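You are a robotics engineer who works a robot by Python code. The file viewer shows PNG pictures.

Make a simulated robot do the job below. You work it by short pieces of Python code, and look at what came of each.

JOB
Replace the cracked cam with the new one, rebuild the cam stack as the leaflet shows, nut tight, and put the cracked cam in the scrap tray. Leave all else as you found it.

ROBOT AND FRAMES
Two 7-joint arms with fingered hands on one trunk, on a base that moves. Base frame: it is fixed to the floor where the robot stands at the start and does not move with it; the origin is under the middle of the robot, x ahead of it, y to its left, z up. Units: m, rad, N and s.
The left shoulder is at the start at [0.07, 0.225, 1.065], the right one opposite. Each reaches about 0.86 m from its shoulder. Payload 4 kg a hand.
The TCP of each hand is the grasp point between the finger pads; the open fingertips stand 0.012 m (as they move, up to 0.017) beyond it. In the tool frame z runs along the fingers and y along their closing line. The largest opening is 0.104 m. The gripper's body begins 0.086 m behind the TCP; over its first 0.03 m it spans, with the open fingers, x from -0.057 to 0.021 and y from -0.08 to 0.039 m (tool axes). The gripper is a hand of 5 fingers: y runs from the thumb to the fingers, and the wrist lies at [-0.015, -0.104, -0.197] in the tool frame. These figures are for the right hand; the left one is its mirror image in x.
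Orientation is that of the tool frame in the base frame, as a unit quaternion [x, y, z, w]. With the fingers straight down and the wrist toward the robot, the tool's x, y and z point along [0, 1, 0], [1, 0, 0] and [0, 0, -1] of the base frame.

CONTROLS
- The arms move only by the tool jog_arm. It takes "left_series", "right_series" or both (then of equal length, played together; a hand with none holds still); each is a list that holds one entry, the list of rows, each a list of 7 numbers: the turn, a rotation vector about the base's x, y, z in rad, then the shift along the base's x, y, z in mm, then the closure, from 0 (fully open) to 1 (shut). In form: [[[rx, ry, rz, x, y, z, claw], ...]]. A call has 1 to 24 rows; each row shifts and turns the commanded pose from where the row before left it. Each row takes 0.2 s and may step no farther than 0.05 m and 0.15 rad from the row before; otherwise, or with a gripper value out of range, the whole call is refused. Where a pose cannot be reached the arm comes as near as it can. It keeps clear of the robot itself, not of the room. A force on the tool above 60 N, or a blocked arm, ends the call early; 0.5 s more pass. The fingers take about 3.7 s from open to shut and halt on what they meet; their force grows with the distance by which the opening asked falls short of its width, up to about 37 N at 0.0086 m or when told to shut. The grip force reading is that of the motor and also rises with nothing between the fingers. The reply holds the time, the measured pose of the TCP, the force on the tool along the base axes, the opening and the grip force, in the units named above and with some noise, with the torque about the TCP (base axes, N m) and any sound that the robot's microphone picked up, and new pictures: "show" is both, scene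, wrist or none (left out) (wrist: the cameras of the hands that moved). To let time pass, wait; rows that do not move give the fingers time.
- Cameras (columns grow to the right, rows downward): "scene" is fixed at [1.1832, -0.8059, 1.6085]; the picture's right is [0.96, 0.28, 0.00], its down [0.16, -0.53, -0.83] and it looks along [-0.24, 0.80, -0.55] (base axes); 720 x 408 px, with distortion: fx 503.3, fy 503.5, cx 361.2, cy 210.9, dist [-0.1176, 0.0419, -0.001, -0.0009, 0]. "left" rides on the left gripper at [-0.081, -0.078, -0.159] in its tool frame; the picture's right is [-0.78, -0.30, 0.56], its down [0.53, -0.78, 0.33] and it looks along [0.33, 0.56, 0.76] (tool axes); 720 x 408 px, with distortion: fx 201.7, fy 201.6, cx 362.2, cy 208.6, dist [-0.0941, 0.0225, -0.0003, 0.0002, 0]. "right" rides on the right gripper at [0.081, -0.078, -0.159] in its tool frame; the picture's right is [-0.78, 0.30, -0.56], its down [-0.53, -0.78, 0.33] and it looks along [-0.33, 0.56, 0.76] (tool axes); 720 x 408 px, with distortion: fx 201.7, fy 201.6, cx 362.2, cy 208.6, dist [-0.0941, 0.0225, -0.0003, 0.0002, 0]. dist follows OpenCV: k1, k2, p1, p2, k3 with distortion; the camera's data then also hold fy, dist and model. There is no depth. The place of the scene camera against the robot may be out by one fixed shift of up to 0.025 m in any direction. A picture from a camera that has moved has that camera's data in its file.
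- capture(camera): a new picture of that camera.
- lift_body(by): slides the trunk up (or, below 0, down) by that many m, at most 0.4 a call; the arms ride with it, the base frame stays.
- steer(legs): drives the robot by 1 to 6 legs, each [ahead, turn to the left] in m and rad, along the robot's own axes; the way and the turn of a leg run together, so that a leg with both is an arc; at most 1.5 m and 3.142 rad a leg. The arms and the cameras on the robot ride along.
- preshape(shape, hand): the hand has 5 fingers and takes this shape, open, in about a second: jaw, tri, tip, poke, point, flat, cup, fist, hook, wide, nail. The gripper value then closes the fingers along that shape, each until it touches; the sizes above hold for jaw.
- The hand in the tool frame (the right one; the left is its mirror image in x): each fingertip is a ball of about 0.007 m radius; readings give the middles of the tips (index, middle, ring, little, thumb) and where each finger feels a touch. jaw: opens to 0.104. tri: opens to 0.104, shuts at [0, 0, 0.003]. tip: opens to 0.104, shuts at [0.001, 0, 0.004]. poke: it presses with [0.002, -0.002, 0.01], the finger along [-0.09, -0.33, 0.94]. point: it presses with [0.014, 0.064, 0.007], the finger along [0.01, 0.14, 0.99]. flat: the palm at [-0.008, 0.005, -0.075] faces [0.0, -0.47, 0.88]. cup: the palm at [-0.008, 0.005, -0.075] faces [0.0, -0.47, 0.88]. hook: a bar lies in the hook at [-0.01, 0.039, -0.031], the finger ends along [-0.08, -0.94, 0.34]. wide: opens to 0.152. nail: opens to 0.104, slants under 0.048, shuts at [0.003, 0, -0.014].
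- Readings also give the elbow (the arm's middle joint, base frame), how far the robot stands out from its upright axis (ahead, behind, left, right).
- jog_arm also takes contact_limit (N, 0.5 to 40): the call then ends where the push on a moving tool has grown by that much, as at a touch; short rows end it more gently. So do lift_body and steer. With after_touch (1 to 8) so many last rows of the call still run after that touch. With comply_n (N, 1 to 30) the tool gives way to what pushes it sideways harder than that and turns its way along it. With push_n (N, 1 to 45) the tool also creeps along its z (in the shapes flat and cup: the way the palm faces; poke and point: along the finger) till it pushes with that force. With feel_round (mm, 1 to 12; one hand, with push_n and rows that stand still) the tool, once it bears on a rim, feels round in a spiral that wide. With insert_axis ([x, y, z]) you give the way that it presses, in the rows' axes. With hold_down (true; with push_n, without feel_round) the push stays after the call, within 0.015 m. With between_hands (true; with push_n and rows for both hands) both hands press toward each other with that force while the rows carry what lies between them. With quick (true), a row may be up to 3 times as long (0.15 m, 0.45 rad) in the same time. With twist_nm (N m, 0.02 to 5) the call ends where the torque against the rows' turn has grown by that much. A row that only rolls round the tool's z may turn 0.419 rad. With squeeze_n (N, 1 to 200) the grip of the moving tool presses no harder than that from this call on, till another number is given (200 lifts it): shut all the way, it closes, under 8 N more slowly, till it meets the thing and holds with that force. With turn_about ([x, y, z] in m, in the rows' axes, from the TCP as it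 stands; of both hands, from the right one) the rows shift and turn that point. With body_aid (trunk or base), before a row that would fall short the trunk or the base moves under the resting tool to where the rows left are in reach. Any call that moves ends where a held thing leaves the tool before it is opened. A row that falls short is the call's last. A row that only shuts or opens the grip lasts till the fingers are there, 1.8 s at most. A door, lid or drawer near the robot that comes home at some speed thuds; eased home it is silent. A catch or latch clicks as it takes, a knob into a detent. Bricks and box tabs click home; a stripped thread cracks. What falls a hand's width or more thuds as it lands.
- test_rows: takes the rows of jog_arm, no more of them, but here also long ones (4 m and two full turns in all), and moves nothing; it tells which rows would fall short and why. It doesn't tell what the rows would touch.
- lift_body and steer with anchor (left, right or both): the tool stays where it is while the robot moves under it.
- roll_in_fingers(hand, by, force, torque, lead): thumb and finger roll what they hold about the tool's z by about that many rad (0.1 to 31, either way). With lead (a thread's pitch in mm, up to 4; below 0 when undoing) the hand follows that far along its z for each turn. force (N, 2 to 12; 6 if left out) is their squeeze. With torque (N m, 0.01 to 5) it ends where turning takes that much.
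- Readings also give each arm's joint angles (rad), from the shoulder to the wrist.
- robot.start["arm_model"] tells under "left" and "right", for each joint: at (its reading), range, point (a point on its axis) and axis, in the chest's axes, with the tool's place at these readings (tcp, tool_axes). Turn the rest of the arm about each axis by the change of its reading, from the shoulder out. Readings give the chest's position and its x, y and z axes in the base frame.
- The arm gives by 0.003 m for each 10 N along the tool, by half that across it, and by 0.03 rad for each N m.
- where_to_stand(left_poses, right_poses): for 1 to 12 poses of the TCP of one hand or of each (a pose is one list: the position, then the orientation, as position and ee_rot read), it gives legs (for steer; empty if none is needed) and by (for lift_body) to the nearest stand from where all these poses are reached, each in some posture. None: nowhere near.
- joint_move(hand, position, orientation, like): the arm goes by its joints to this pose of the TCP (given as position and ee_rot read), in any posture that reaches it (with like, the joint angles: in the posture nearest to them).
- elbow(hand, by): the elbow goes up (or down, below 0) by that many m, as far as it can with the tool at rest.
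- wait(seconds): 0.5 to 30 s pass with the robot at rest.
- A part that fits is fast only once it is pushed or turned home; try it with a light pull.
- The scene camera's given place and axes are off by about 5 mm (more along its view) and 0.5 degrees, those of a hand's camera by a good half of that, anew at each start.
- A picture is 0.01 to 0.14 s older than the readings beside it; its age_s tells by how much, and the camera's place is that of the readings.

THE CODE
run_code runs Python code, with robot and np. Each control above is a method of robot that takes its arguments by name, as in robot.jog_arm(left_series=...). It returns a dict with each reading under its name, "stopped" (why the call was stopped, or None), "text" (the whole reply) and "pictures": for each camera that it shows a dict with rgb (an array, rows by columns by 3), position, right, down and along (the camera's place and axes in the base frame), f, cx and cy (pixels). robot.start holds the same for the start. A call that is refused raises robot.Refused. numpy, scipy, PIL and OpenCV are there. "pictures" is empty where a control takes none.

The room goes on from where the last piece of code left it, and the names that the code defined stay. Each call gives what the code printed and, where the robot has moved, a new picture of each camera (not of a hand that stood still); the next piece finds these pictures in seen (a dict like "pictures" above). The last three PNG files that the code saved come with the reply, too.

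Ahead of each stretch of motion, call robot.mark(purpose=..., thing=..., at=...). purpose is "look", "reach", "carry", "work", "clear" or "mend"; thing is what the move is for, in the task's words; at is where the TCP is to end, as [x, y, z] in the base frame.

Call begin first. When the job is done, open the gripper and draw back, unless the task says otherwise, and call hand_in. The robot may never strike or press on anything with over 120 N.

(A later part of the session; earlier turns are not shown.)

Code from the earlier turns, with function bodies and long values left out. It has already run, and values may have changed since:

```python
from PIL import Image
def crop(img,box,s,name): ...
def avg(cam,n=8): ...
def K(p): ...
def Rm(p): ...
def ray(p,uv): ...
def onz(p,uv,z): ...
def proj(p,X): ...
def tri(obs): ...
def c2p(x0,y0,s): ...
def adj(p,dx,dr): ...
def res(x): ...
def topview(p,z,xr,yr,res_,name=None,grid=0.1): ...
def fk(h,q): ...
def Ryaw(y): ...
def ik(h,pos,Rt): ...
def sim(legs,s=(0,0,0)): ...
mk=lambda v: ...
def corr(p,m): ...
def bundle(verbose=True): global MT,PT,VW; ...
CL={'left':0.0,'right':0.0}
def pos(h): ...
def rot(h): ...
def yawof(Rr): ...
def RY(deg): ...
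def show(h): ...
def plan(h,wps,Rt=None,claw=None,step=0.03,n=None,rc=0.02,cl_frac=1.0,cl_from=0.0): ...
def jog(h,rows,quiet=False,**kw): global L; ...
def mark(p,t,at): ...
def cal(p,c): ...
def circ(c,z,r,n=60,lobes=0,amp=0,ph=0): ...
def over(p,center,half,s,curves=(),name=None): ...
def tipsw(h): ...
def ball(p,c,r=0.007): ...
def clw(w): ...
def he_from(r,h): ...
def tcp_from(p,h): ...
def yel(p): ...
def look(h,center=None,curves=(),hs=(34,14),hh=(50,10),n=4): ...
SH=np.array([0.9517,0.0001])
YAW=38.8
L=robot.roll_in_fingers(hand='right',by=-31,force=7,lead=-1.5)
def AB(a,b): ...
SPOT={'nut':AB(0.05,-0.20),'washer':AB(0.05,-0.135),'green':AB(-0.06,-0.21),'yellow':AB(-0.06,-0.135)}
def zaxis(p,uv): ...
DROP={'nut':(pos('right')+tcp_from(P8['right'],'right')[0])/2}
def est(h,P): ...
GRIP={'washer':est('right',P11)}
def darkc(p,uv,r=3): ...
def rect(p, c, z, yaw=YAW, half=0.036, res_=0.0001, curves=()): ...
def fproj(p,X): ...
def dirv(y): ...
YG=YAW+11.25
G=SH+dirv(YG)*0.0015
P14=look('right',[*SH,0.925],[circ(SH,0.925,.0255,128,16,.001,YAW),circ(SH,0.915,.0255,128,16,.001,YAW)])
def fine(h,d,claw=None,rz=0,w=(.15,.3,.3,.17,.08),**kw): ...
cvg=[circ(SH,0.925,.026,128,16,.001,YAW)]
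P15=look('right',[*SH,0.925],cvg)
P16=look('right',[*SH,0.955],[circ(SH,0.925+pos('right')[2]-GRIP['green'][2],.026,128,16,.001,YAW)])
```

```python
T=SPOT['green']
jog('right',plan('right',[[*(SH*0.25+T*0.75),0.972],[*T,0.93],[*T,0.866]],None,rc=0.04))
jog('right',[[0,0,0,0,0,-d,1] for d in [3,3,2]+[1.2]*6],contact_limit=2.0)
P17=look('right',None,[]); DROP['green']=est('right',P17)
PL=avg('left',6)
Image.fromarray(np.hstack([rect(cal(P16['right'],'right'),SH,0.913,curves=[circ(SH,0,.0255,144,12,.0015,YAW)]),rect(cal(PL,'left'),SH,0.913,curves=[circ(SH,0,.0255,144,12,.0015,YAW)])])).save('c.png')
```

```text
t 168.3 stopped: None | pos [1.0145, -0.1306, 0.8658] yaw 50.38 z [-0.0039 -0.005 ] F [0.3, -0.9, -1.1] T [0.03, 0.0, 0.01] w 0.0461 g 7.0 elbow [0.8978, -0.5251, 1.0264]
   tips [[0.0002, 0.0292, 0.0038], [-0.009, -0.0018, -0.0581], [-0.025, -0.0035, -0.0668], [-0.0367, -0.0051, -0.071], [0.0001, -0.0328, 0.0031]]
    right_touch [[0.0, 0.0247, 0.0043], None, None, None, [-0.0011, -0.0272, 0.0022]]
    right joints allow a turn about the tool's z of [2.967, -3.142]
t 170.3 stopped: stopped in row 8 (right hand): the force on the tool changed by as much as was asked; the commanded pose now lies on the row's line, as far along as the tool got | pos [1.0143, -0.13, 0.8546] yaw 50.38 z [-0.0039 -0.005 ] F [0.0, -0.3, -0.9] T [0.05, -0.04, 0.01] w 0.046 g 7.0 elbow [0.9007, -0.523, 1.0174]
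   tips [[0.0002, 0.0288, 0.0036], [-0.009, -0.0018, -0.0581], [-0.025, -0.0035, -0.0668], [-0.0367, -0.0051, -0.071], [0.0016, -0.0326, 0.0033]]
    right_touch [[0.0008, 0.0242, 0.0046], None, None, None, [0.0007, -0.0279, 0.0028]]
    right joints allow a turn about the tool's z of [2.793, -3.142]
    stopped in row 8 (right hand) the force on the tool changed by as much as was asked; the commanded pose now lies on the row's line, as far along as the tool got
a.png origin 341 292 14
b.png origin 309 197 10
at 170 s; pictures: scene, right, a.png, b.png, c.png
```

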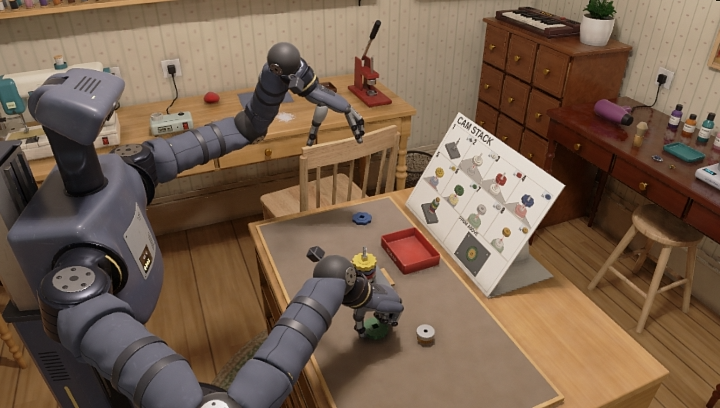

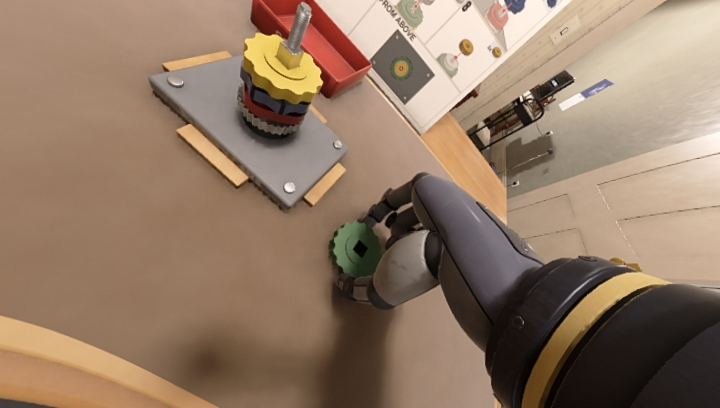

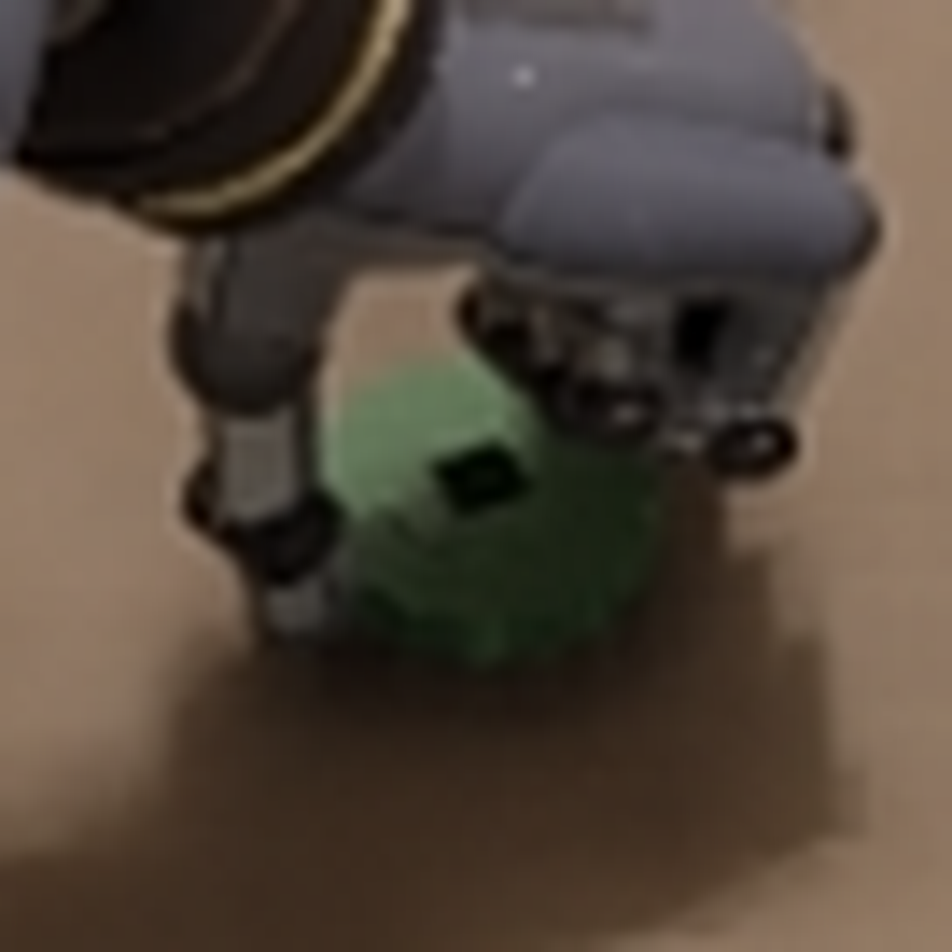

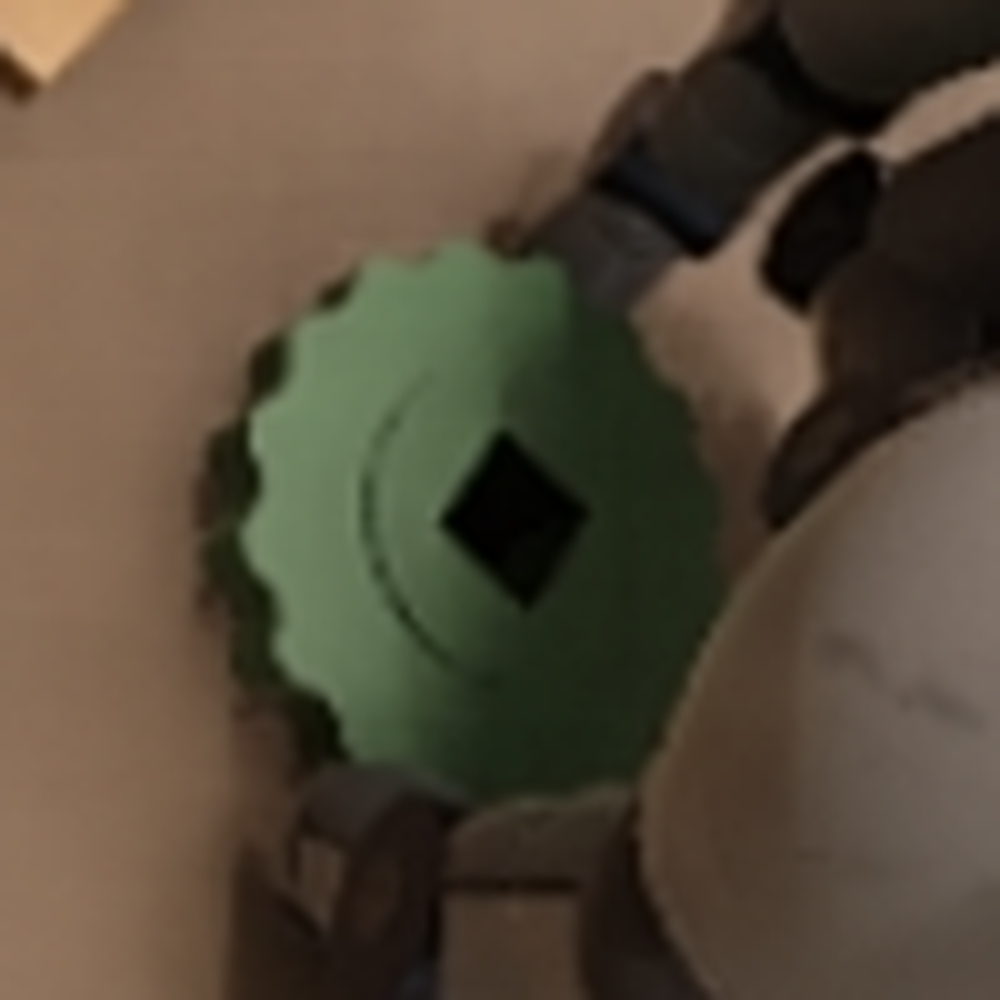

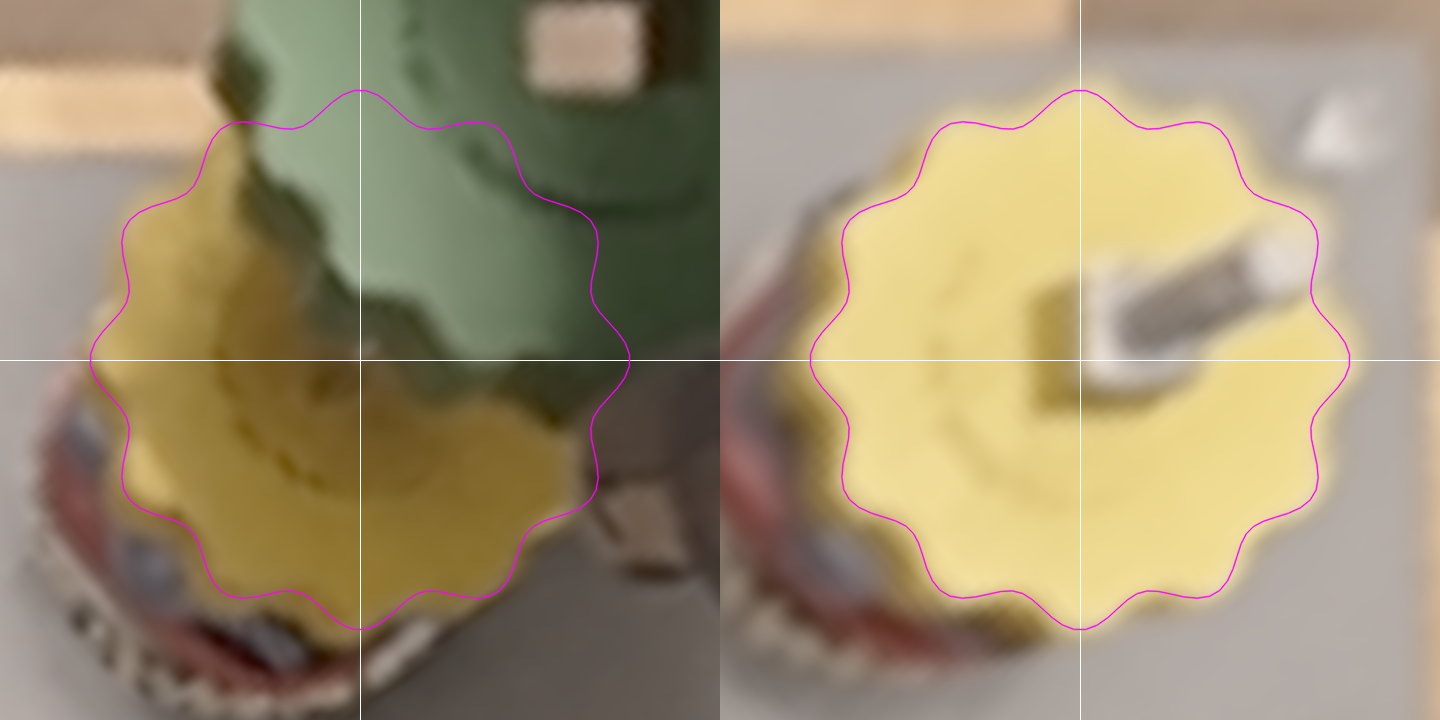

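```python
mark('clear','green cam',[*T,0.90])
jog('right',[[0,0,0,0,0,0,clw(0.063)]],quiet=True)
P18={c:avg(c,4) for c in ['right','scene']}; P18['L']=L
YY=YAW+15
G=SH+dirv(YY)*0.0015
mark('reach','yellow cam',[*G,0.914])
jog('right',plan('right',[[*pos('right')[:2],0.91],[*AB(-0.02,-0.08),0.972],[*G,0.972],[*G,0.938]],RY(YY),clw(0.064),rc=0.03,cl_frac=0.7))
cvy=[circ(SH,0.9133,.0255,144,12,.0015,YAW)]
P19=look('right',[*SH,0.925],cvy); print(est('right',P19),G)
def sq(c,z,s,yaw): 
    t=np.radians(yaw+45+90*np.arange(5)); return np.stack([c[0]+s/2**.5*np.cos(t),c[1]+s/2**.5*np.sin(t),np.full(5,z)],1)
over(cal(P17['right'],'right'),[*SH,0.91],75,7,[cvy[0],sq(SH,0.926,0.011,YAW),circ(SH,0.951,.004),circ(SH,0.9013,.025,144,8,.002,YAW)],'c.png');
```

```text
t 174.6 stopped: None | pos [0.95, 0.0014, 0.9371] yaw 53.38 z [-0.0019 -0.0057] F [-0.2, 0.5, -0.1] T [-0.01, -0.01, 0.02] w 0.0655 g 0.1 elbow [0.9179, -0.393, 1.0626]
   tips [[0.0003, 0.039, 0.0041], [-0.0094, -0.0045, -0.0467], [-0.0247, -0.0072, -0.0556], [-0.0361, -0.0088, -0.0617], [0.0006, -0.0403, 0.0032]]
    right joints allow a turn about the tool's z of [2.269, -2.094]
a.png origin 329 221 14
b.png origin 303 199 10
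[9.50890818e-01 5.77108029e-04 9.37224527e-01] [0.95258591 0.00131044]
c.png origin 209 -6 7
at 175 s; pictures: scene, right, a.png, b.png, c.png
```

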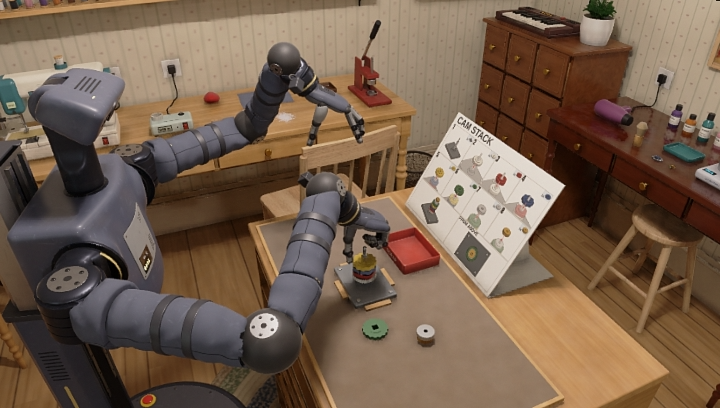

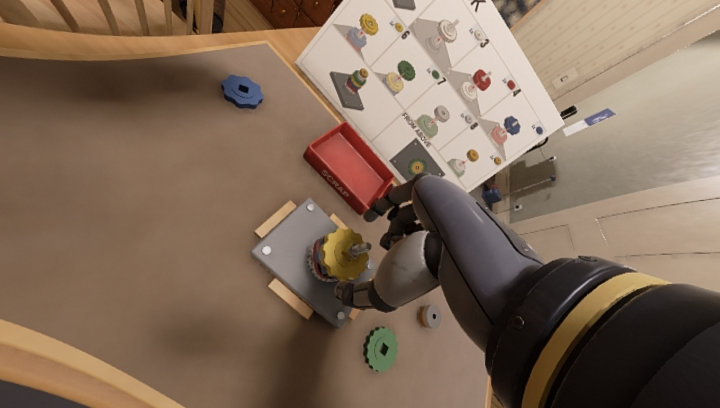

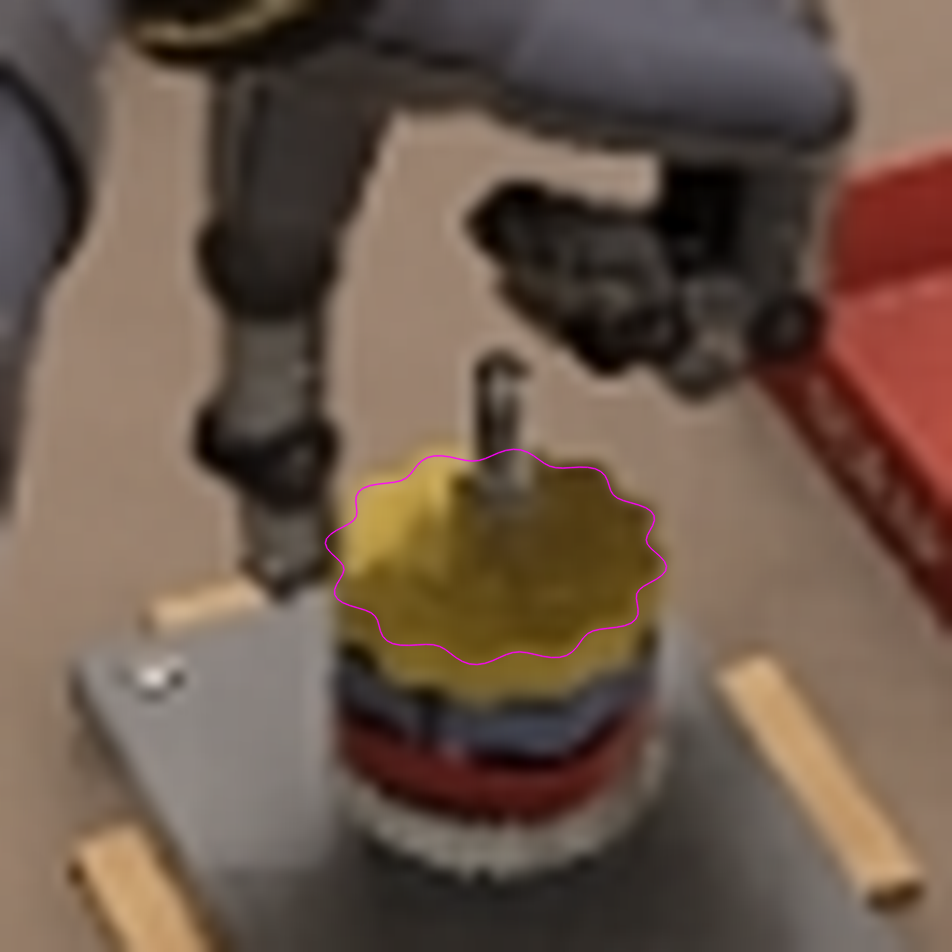

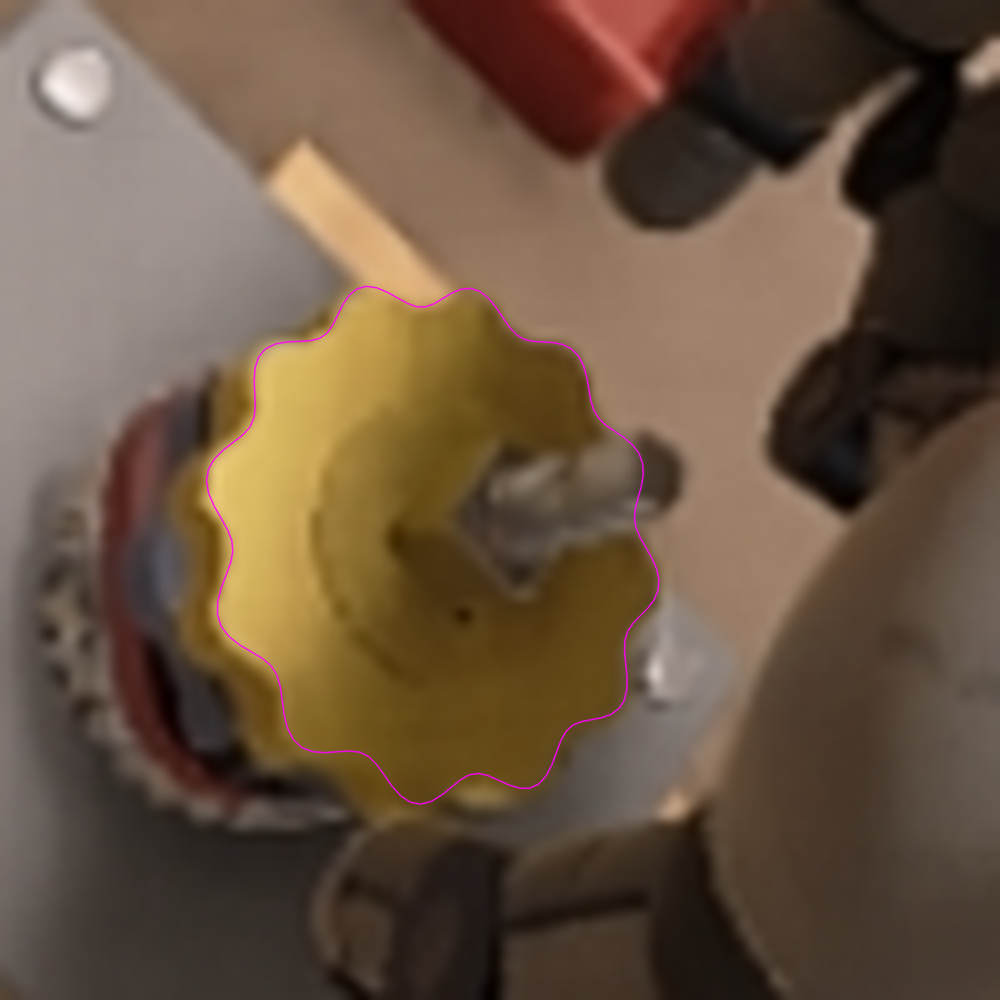

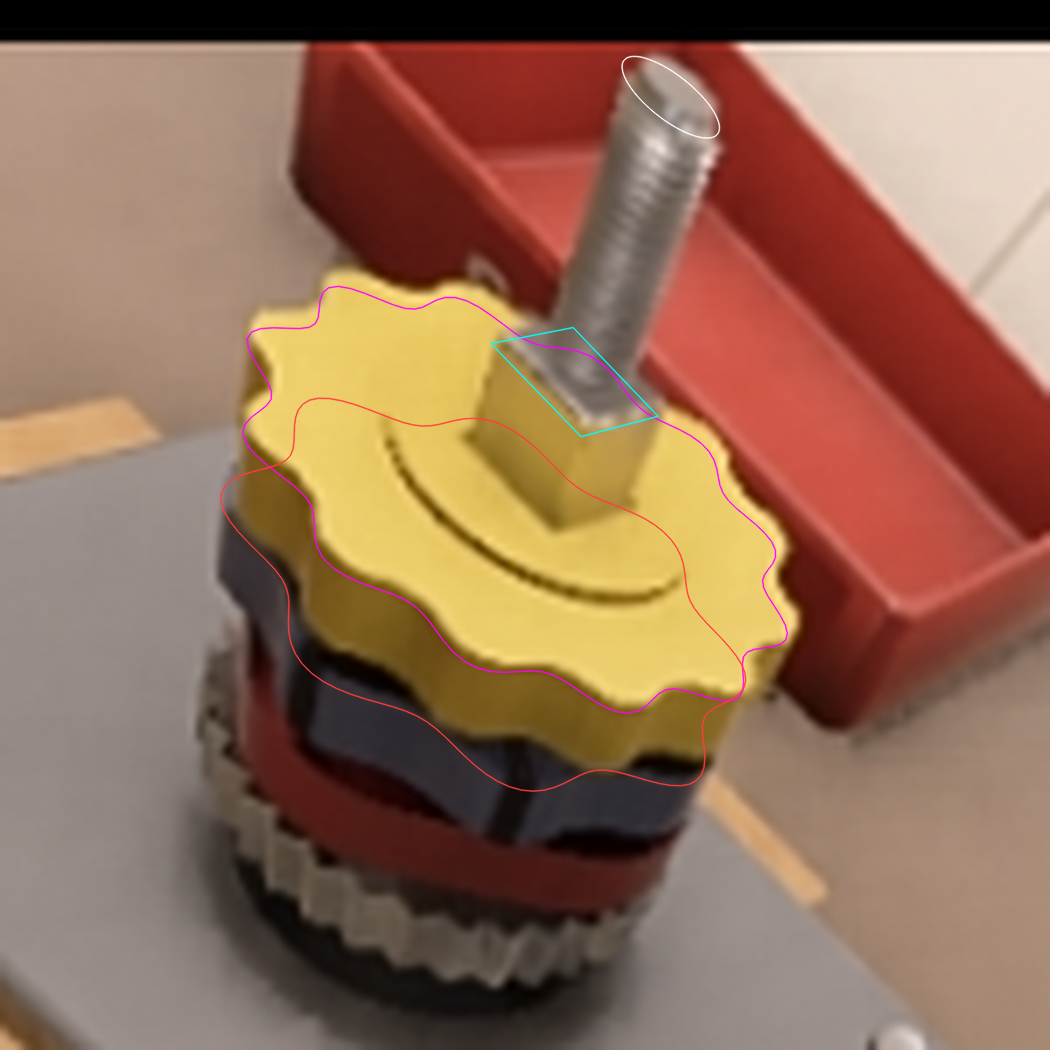

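```python
d=np.r_[G,0.9140]-est('right',P19); d[:2]*=0.6
fine('right',d,clw(0.060),contact_limit=3)
jog('right',[[0,0,0,0,0,0,1]],squeeze_n=7)
P20=look('right',[*SH,0.925],cvy); GRIP['yellow']=est('right',P20); print(GRIP)
```

```text
t 176.1 stopped: None | pos [0.9527, -0.0001, 0.9143] yaw 53.38 z [-0.0019 -0.0057] F [0.0, -0.5, 0.3] T [-0.04, 0.01, 0.02] w 0.0608 g 0.1 elbow [0.9197, -0.3929, 1.0488]
   tips [[0.0008, 0.0368, 0.0033], [-0.0094, -0.0045, -0.0467], [-0.0247, -0.0072, -0.0556], [-0.0361, -0.0088, -0.0617], [0.0, -0.0376, 0.0025]]
    right joints allow a turn about the tool's z of [2.443, -2.094]
t 177.6 stopped: None | pos [0.9525, 0.0002, 0.9142] yaw 53.38 z [-0.0019 -0.0057] F [1.4, 0.2, -0.2] T [0.03, 0.01, 0.01] w 0.0461 g 6.7 elbow [0.9197, -0.3929, 1.0488]
   tips [[0.0, 0.0283, 0.0043], [-0.0091, -0.0035, -0.0519], [-0.025, -0.0073, -0.0594], [-0.0351, -0.0077, -0.0658], [0.0, -0.0333, 0.003]]
    left_mean force [-0.24, -0.08, -0.01]
    right_mean force [0.19, 0.06, -0.16]
    right_touch [[-0.0002, 0.0237, 0.0038], None, None, None, [-0.0002, -0.0273, 0.0024]]
    right joints allow a turn about the tool's z of [2.443, -2.094]
a.png origin 329 221 14
b.png origin 315 195 10
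{'washer': array([ 9.53184683e-01, -1.63117256e-04,  9.37275495e-01]), 'green': array([9.52098912e-01, 8.80764770e-04, 9.25785335e-01]), 'yellow': array([ 9.53004780e-01, -2.71033292e-05,  9.14237354e-01])}
at 178 s; pictures: scene, right, a.png, b.png
```

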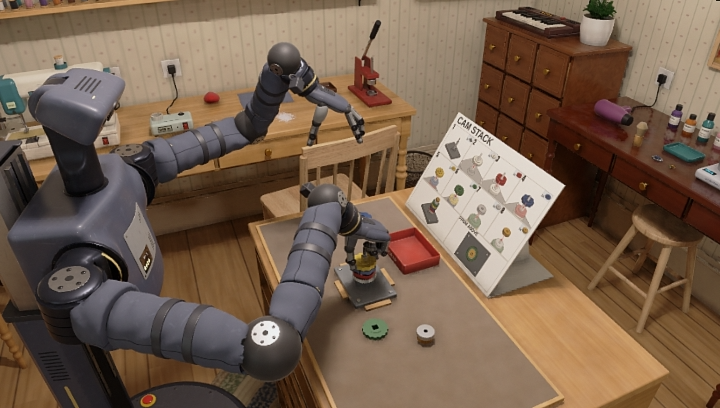

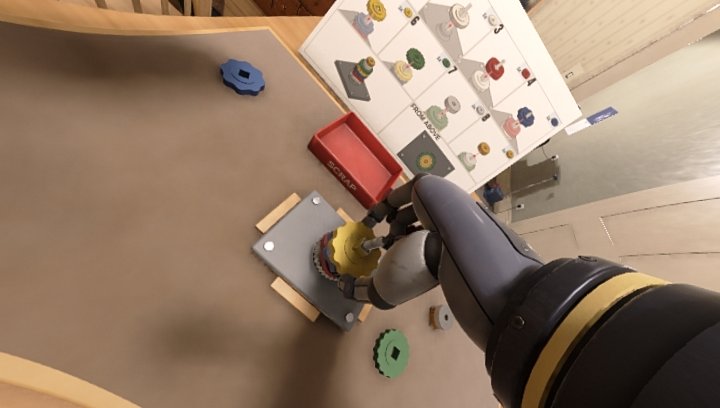

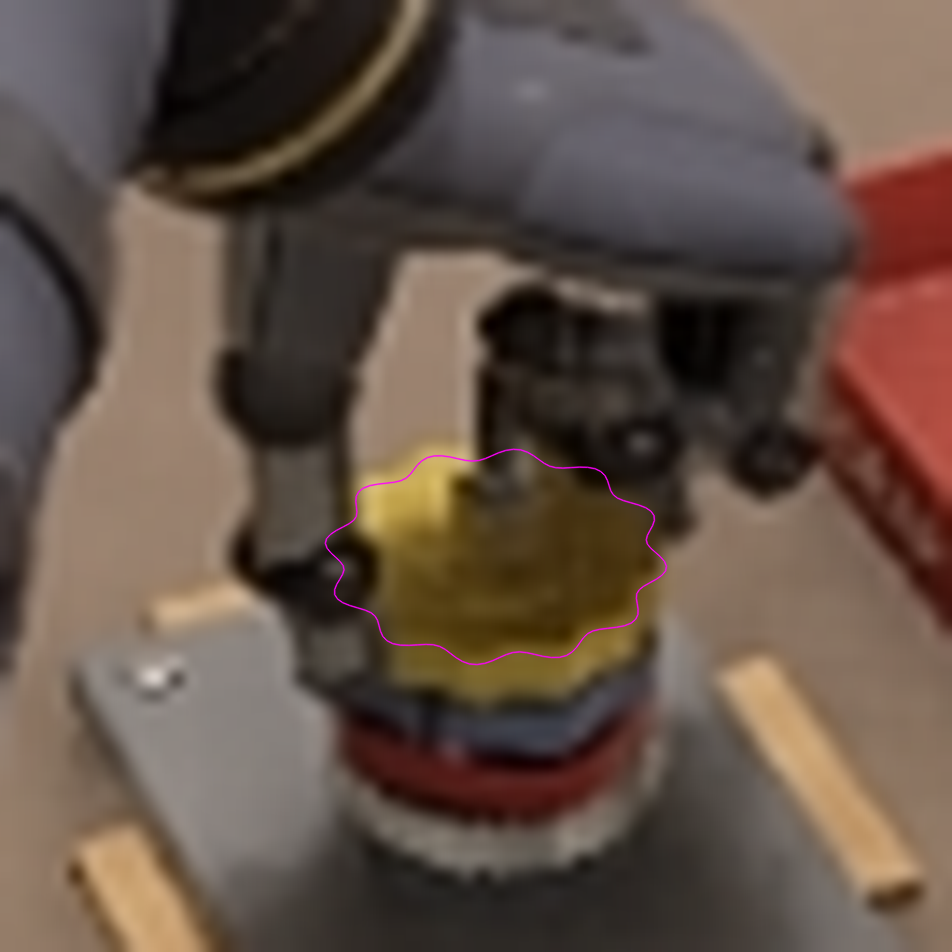

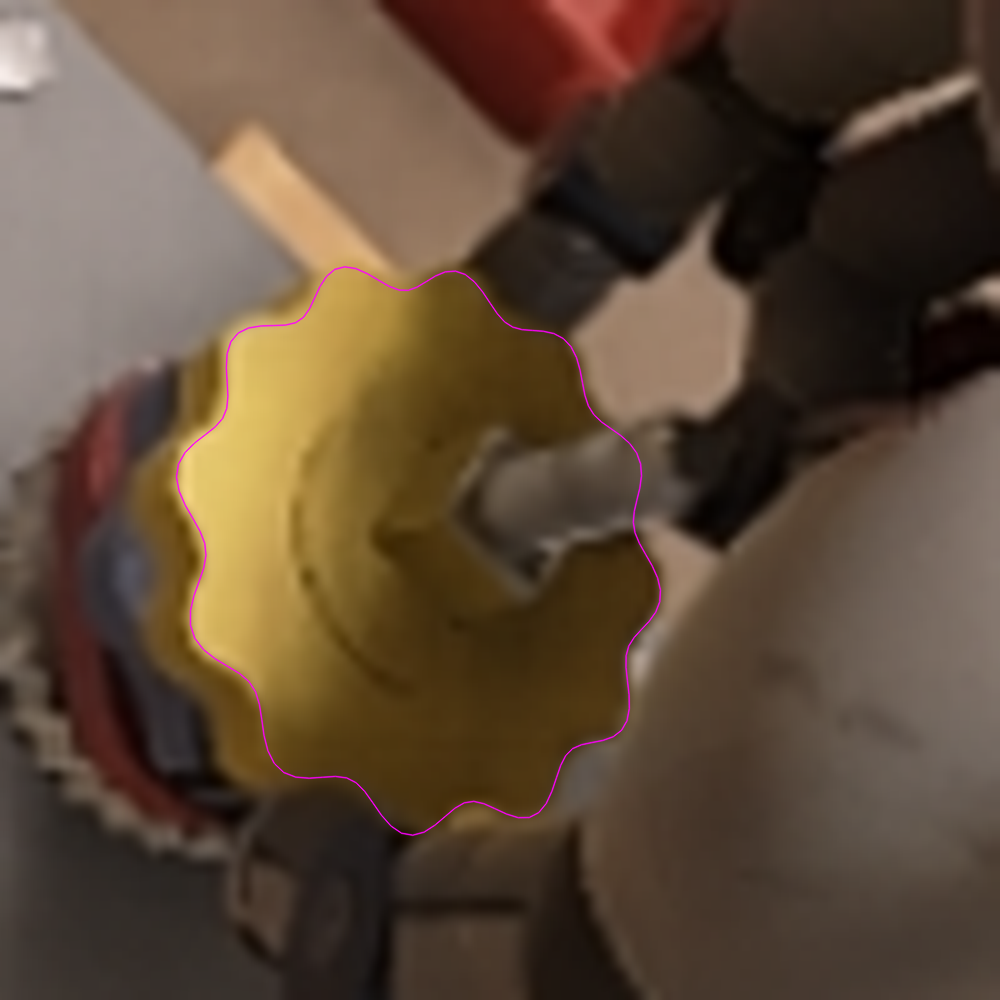

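```python
W=np.r_[AB(0.0,-0.22),0.955]
mark('carry','yellow cam',W)
jog('right',[[0,0,0,0,0,d,1] for d in (1.5,3,4,5,5,5,5,5,5,5,5,5,4)],contact_limit=6)
P21={c:avg(c,4) for c in ['right','scene']}; P21['L']=L
if L['stopped'] is None and L['right_width']>0.04:
    jog('right',plan('right',[[*AB(0,-0.08),0.974],W],None,rc=0.04))
P22=look('right',[*SH,0.92],[circ(SH,0.9025,.025,144,8,.002,YAW)],hh=(60,8))
PL=avg('left',6)
cvb=[circ(SH,0.9025,.025,144,8,.002,YAW)]
Image.fromarray(np.hstack([rect(cal(P22['right'],'right'),SH,0.9025,curves=cvb),rect(cal(PL,'left'),SH,0.9025,curves=cvb)])).save('c.png')
```

```text
t 180.6 stopped: None | pos [0.9517, 0.0005, 0.9731] yaw 53.38 z [-0.0019 -0.0057] F [-0.3, 1.0, -0.3] T [0.02, 0.03, 0.03] w 0.0449 g 7.0 elbow [0.9171, -0.3875, 1.0758]
   tips [[0.0, 0.0283, 0.0043], [-0.0094, -0.0018, -0.0594], [-0.0258, -0.0038, -0.0663], [-0.0369, -0.006, -0.0715], [0.0, -0.0333, 0.003]]
    right_touch [[-0.0005, 0.0237, 0.0039], None, None, None, [0.0001, -0.0281, 0.0031]]
    right joints allow a turn about the tool's z of [2.269, -1.92]
t 183.3 stopped: None | pos [1.0892, -0.171, 0.9579] yaw 53.38 z [-0.0019 -0.0057] F [-1.0, 0.5, 0.0] T [-0.04, 0.02, 0.03] w 0.0449 g 6.9 elbow [0.901, -0.5206, 1.0575]
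   tips [[0.0, 0.0283, 0.0043], [-0.0094, -0.0018, -0.0594], [-0.0258, -0.0038, -0.0663], [-0.0369, -0.006, -0.0715], [0.0, -0.0333, 0.003]]
    right_touch [[0.0002, 0.0241, 0.0035], None, None, None, [0.0, -0.0277, 0.0031]]
    right joints allow a turn about the tool's z of [2.618, -1.571]
a.png origin 329 223 14
b.png origin 120 34 8
at 183 s; pictures: scene, right, a.png, b.png, c.png
```

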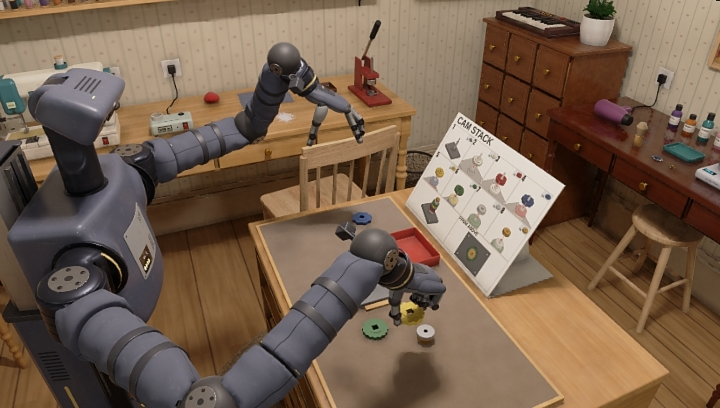

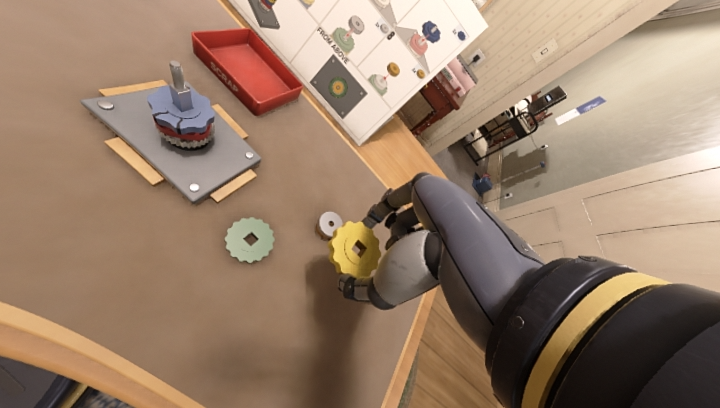

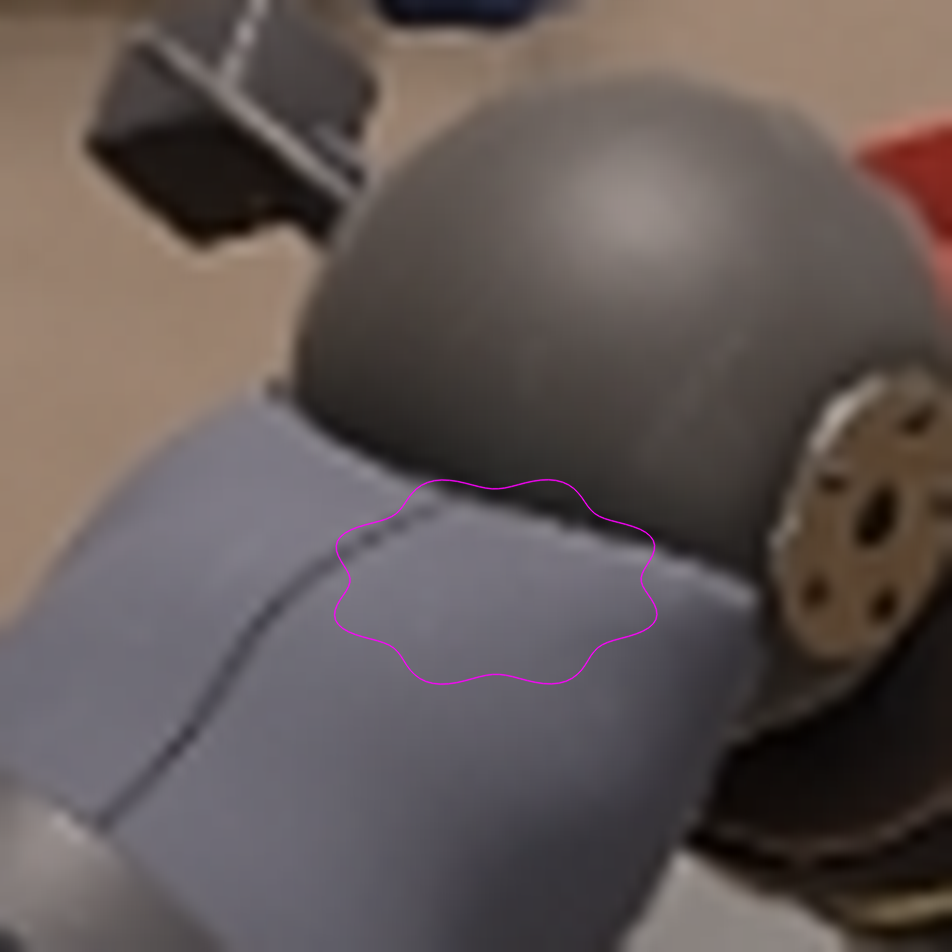

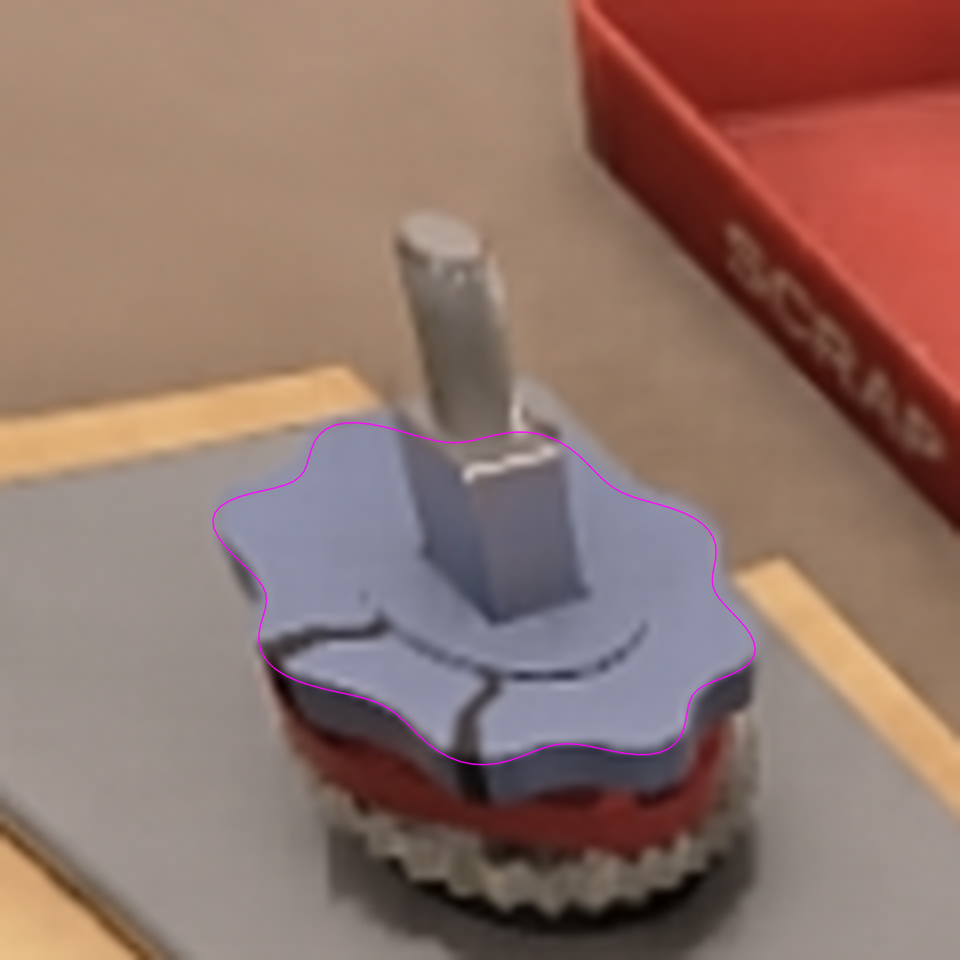

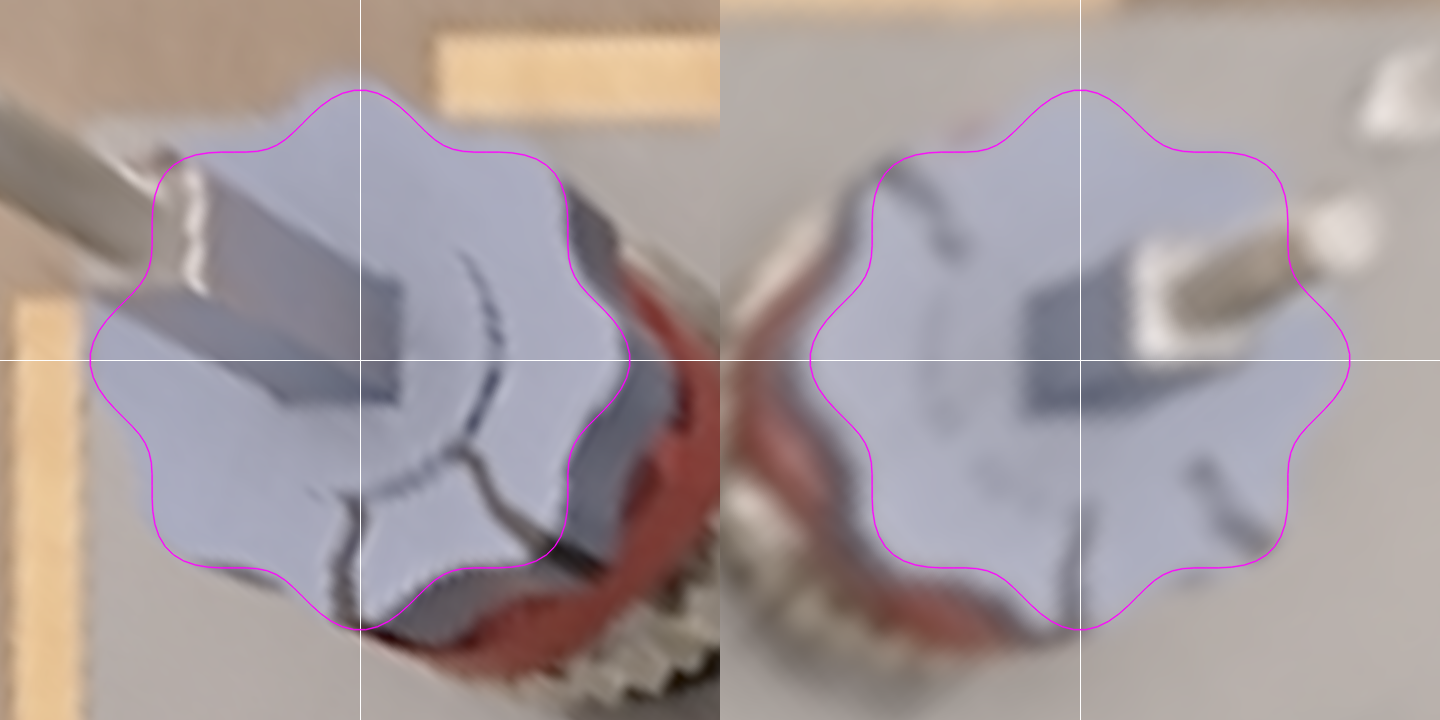

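```python
YB=YAW-45
G=SH+dirv(YB)*0.002-dirv(YB+90)*0.001
mark('reach','cracked cam',[*G,0.9035])
L=robot.preshape(shape='tri',hand='left'); show('left')
rows=plan('left',[[*(G*0.8+pos('left')[:2]*0.2),1.0],[*G,0.975],[*G,0.93]],RY(YB),clw(0.066),rc=0.04,cl_frac=0.7)
print(robot.test_rows(left_series=[rows])['text'])
jog('left',rows)
def look2(center,curves=(),hl=(50,10),hr=(70,7)):
    P={c:avg(c,4) for c in ['left','right','scene']}; P['L']=L
    over(cal(P['left'],'left'),np.array(center),*hl,list(curves),'a.png'); over(cal(P['right'],'right'),np.array(center),*hr,list(curves),'b.png')
    return P
cvb=[circ(SH,0.903,.025,144,8,.002,YAW)]
P23=look2([*SH,0.92],cvb); print(est('left',P23),G)
```

```text
t 184.2 stopped: None | pos [0.8226, 0.1909, 1.0996] yaw 26.15 z [0. 0.] F [0.3, -0.1, -1.7] T [0.0, 0.06, 0.01] w 0.1022 g 0.2 elbow [0.5492, 0.2769, 1.0644]
   tips [[-0.0087, 0.059, 0.0036], [0.0096, 0.0594, 0.0041], [0.0252, -0.0074, -0.0522], [0.0371, -0.0091, -0.0573], [-0.0003, -0.0592, 0.0019]]
    right_touch [[-0.0001, 0.0244, 0.0036], None, None, None, [0.0002, -0.0285, 0.0025]]
every row is in reach
left fingertips at the last pose, as now bent (base frame): [[1.01, -0.017, 0.927], [1.012, 0.001, 0.926], [0.949, 0.024, 0.982], [0.948, 0.036, 0.987], [0.894, 0.005, 0.928]]
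t 187.6 stopped: None | pos [0.9539, -0.0009, 0.9276] yaw -6.00 z [-0.0013  0.0015] F [-0.5, 0.2, 0.0] T [-0.02, 0.0, 0.01] w 0.0677 g 0.1 elbow [0.6239, 0.2093, 1.0175]
   tips [[-0.0077, 0.0399, 0.0041], [0.0091, 0.0408, 0.0045], [0.025, -0.0069, -0.0552], [0.0367, -0.0077, -0.0618], [0.0003, -0.0412, 0.0034]]
    right_touch [[0.0002, 0.0242, 0.0038], None, None, None, [-0.001, -0.028, 0.0032]]
    left joints allow a turn about the tool's z of [1.92, -2.269]
a.png origin 322 197 10
b.png origin 110 24 7
[ 9.54301872e-01 -8.02632352e-04  9.28461185e-01] [ 0.9535803  -0.00111015]
at 188 s; pictures: scene, left, a.png, b.png
```

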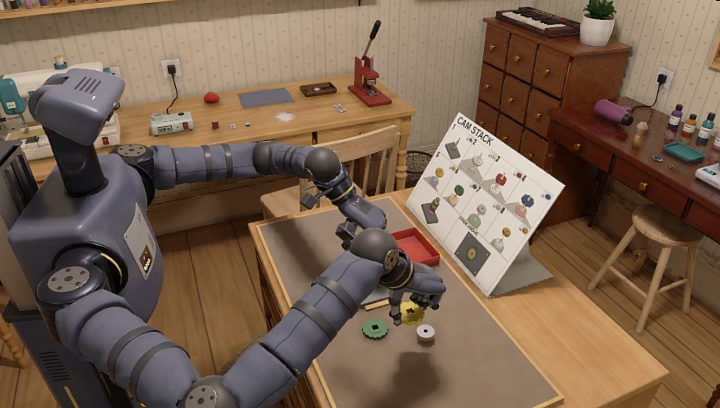

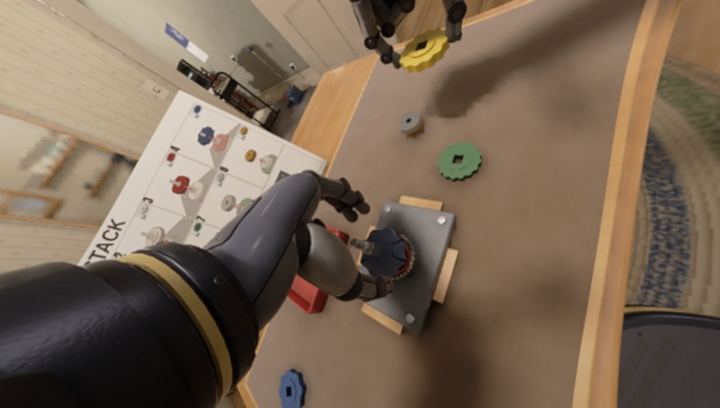

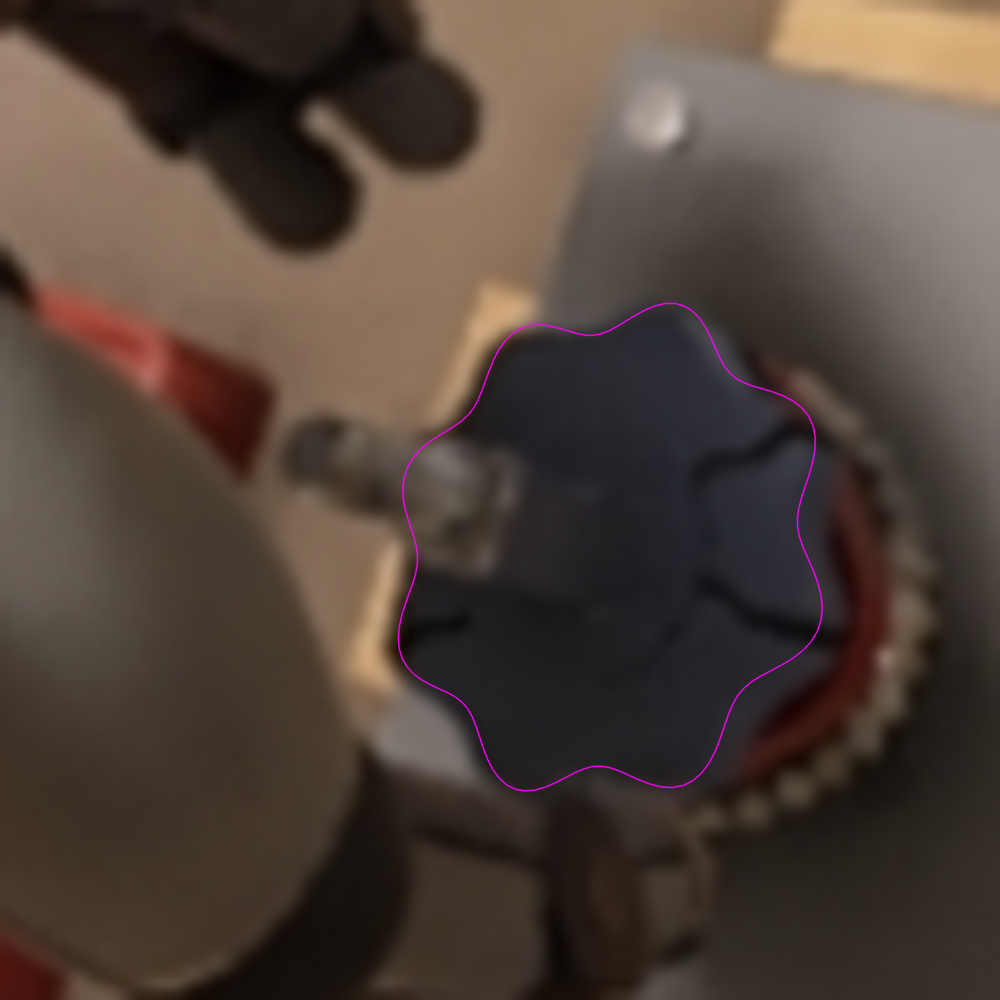

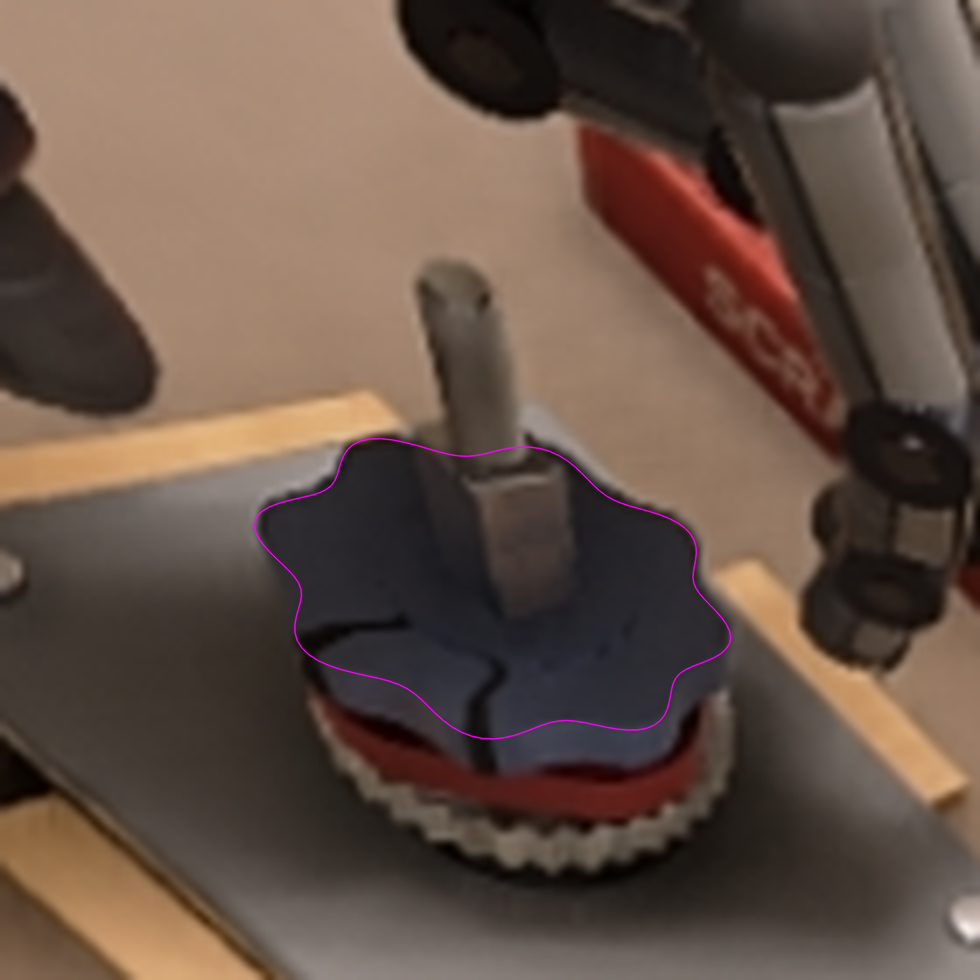

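```python
G=SH+dirv(YB)*0.002-dirv(YB+90)*0.0003
d=np.r_[G,0.9036]-est('left',P23); d[:2]*=0.7
fine('left',d,clw(0.061),contact_limit=3)
jog('left',[[0,0,0,0,0,0,1]],squeeze_n=7)
P24=look2([*SH,0.91],cvb); GRIP['blue']=est('left',P24); print(GRIP['blue'])
```

```text
t 189.2 stopped: None | pos [0.9529, -0.0011, 0.9052] yaw -6.00 z [0. 0.] F [-0.3, -0.1, -0.2] T [0.0, 0.0, 0.0] w 0.0617 g 0.1 elbow [0.6238, 0.2082, 0.9999]
   tips [[-0.0078, 0.0378, 0.0037], [0.0091, 0.0371, 0.004], [0.025, -0.0069, -0.0552], [0.036, -0.0076, -0.0627], [-0.0007, -0.0378, 0.0027]]
    right_touch [[-0.0001, 0.0239, 0.0037], None, None, None, [-0.0008, -0.0279, 0.004]]
    left joints allow a turn about the tool's z of [1.92, -2.269]
t 190.9 stopped: None | pos [0.9531, -0.0012, 0.9051] yaw -6.00 z [0.0015 0.0013] F [1.4, -0.6, 0.4] T [-0.02, 0.02, 0.03] w 0.0439 g 7.2 elbow [0.6238, 0.2082, 0.9999]
   tips [[-0.0092, 0.0259, 0.004], [0.008, 0.0271, 0.0044], [0.0249, -0.0072, -0.0593], [0.0362, -0.0076, -0.0653], [-0.001, -0.0342, 0.0033]]
    left_mean force [0.58, -0.06, 0.05]
    left_touch [[-0.0071, 0.0205, 0.0043], [0.0066, 0.0223, 0.0038], None, None, [0.0017, -0.0292, 0.0024]]
    right_mean force [0.02, -0.06, -0.23]
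    right_touch [[-0.0004, 0.0237, 0.0044], None, None, None, [-0.0009, -0.0282, 0.0031]]
    left joints allow a turn about the tool's z of [1.92, -2.269]
a.png origin 313 194 10
b.png origin 111 31 7
[ 0.95313572 -0.00137091  0.90507111]
at 191 s; pictures: scene, left, a.png, b.png
```

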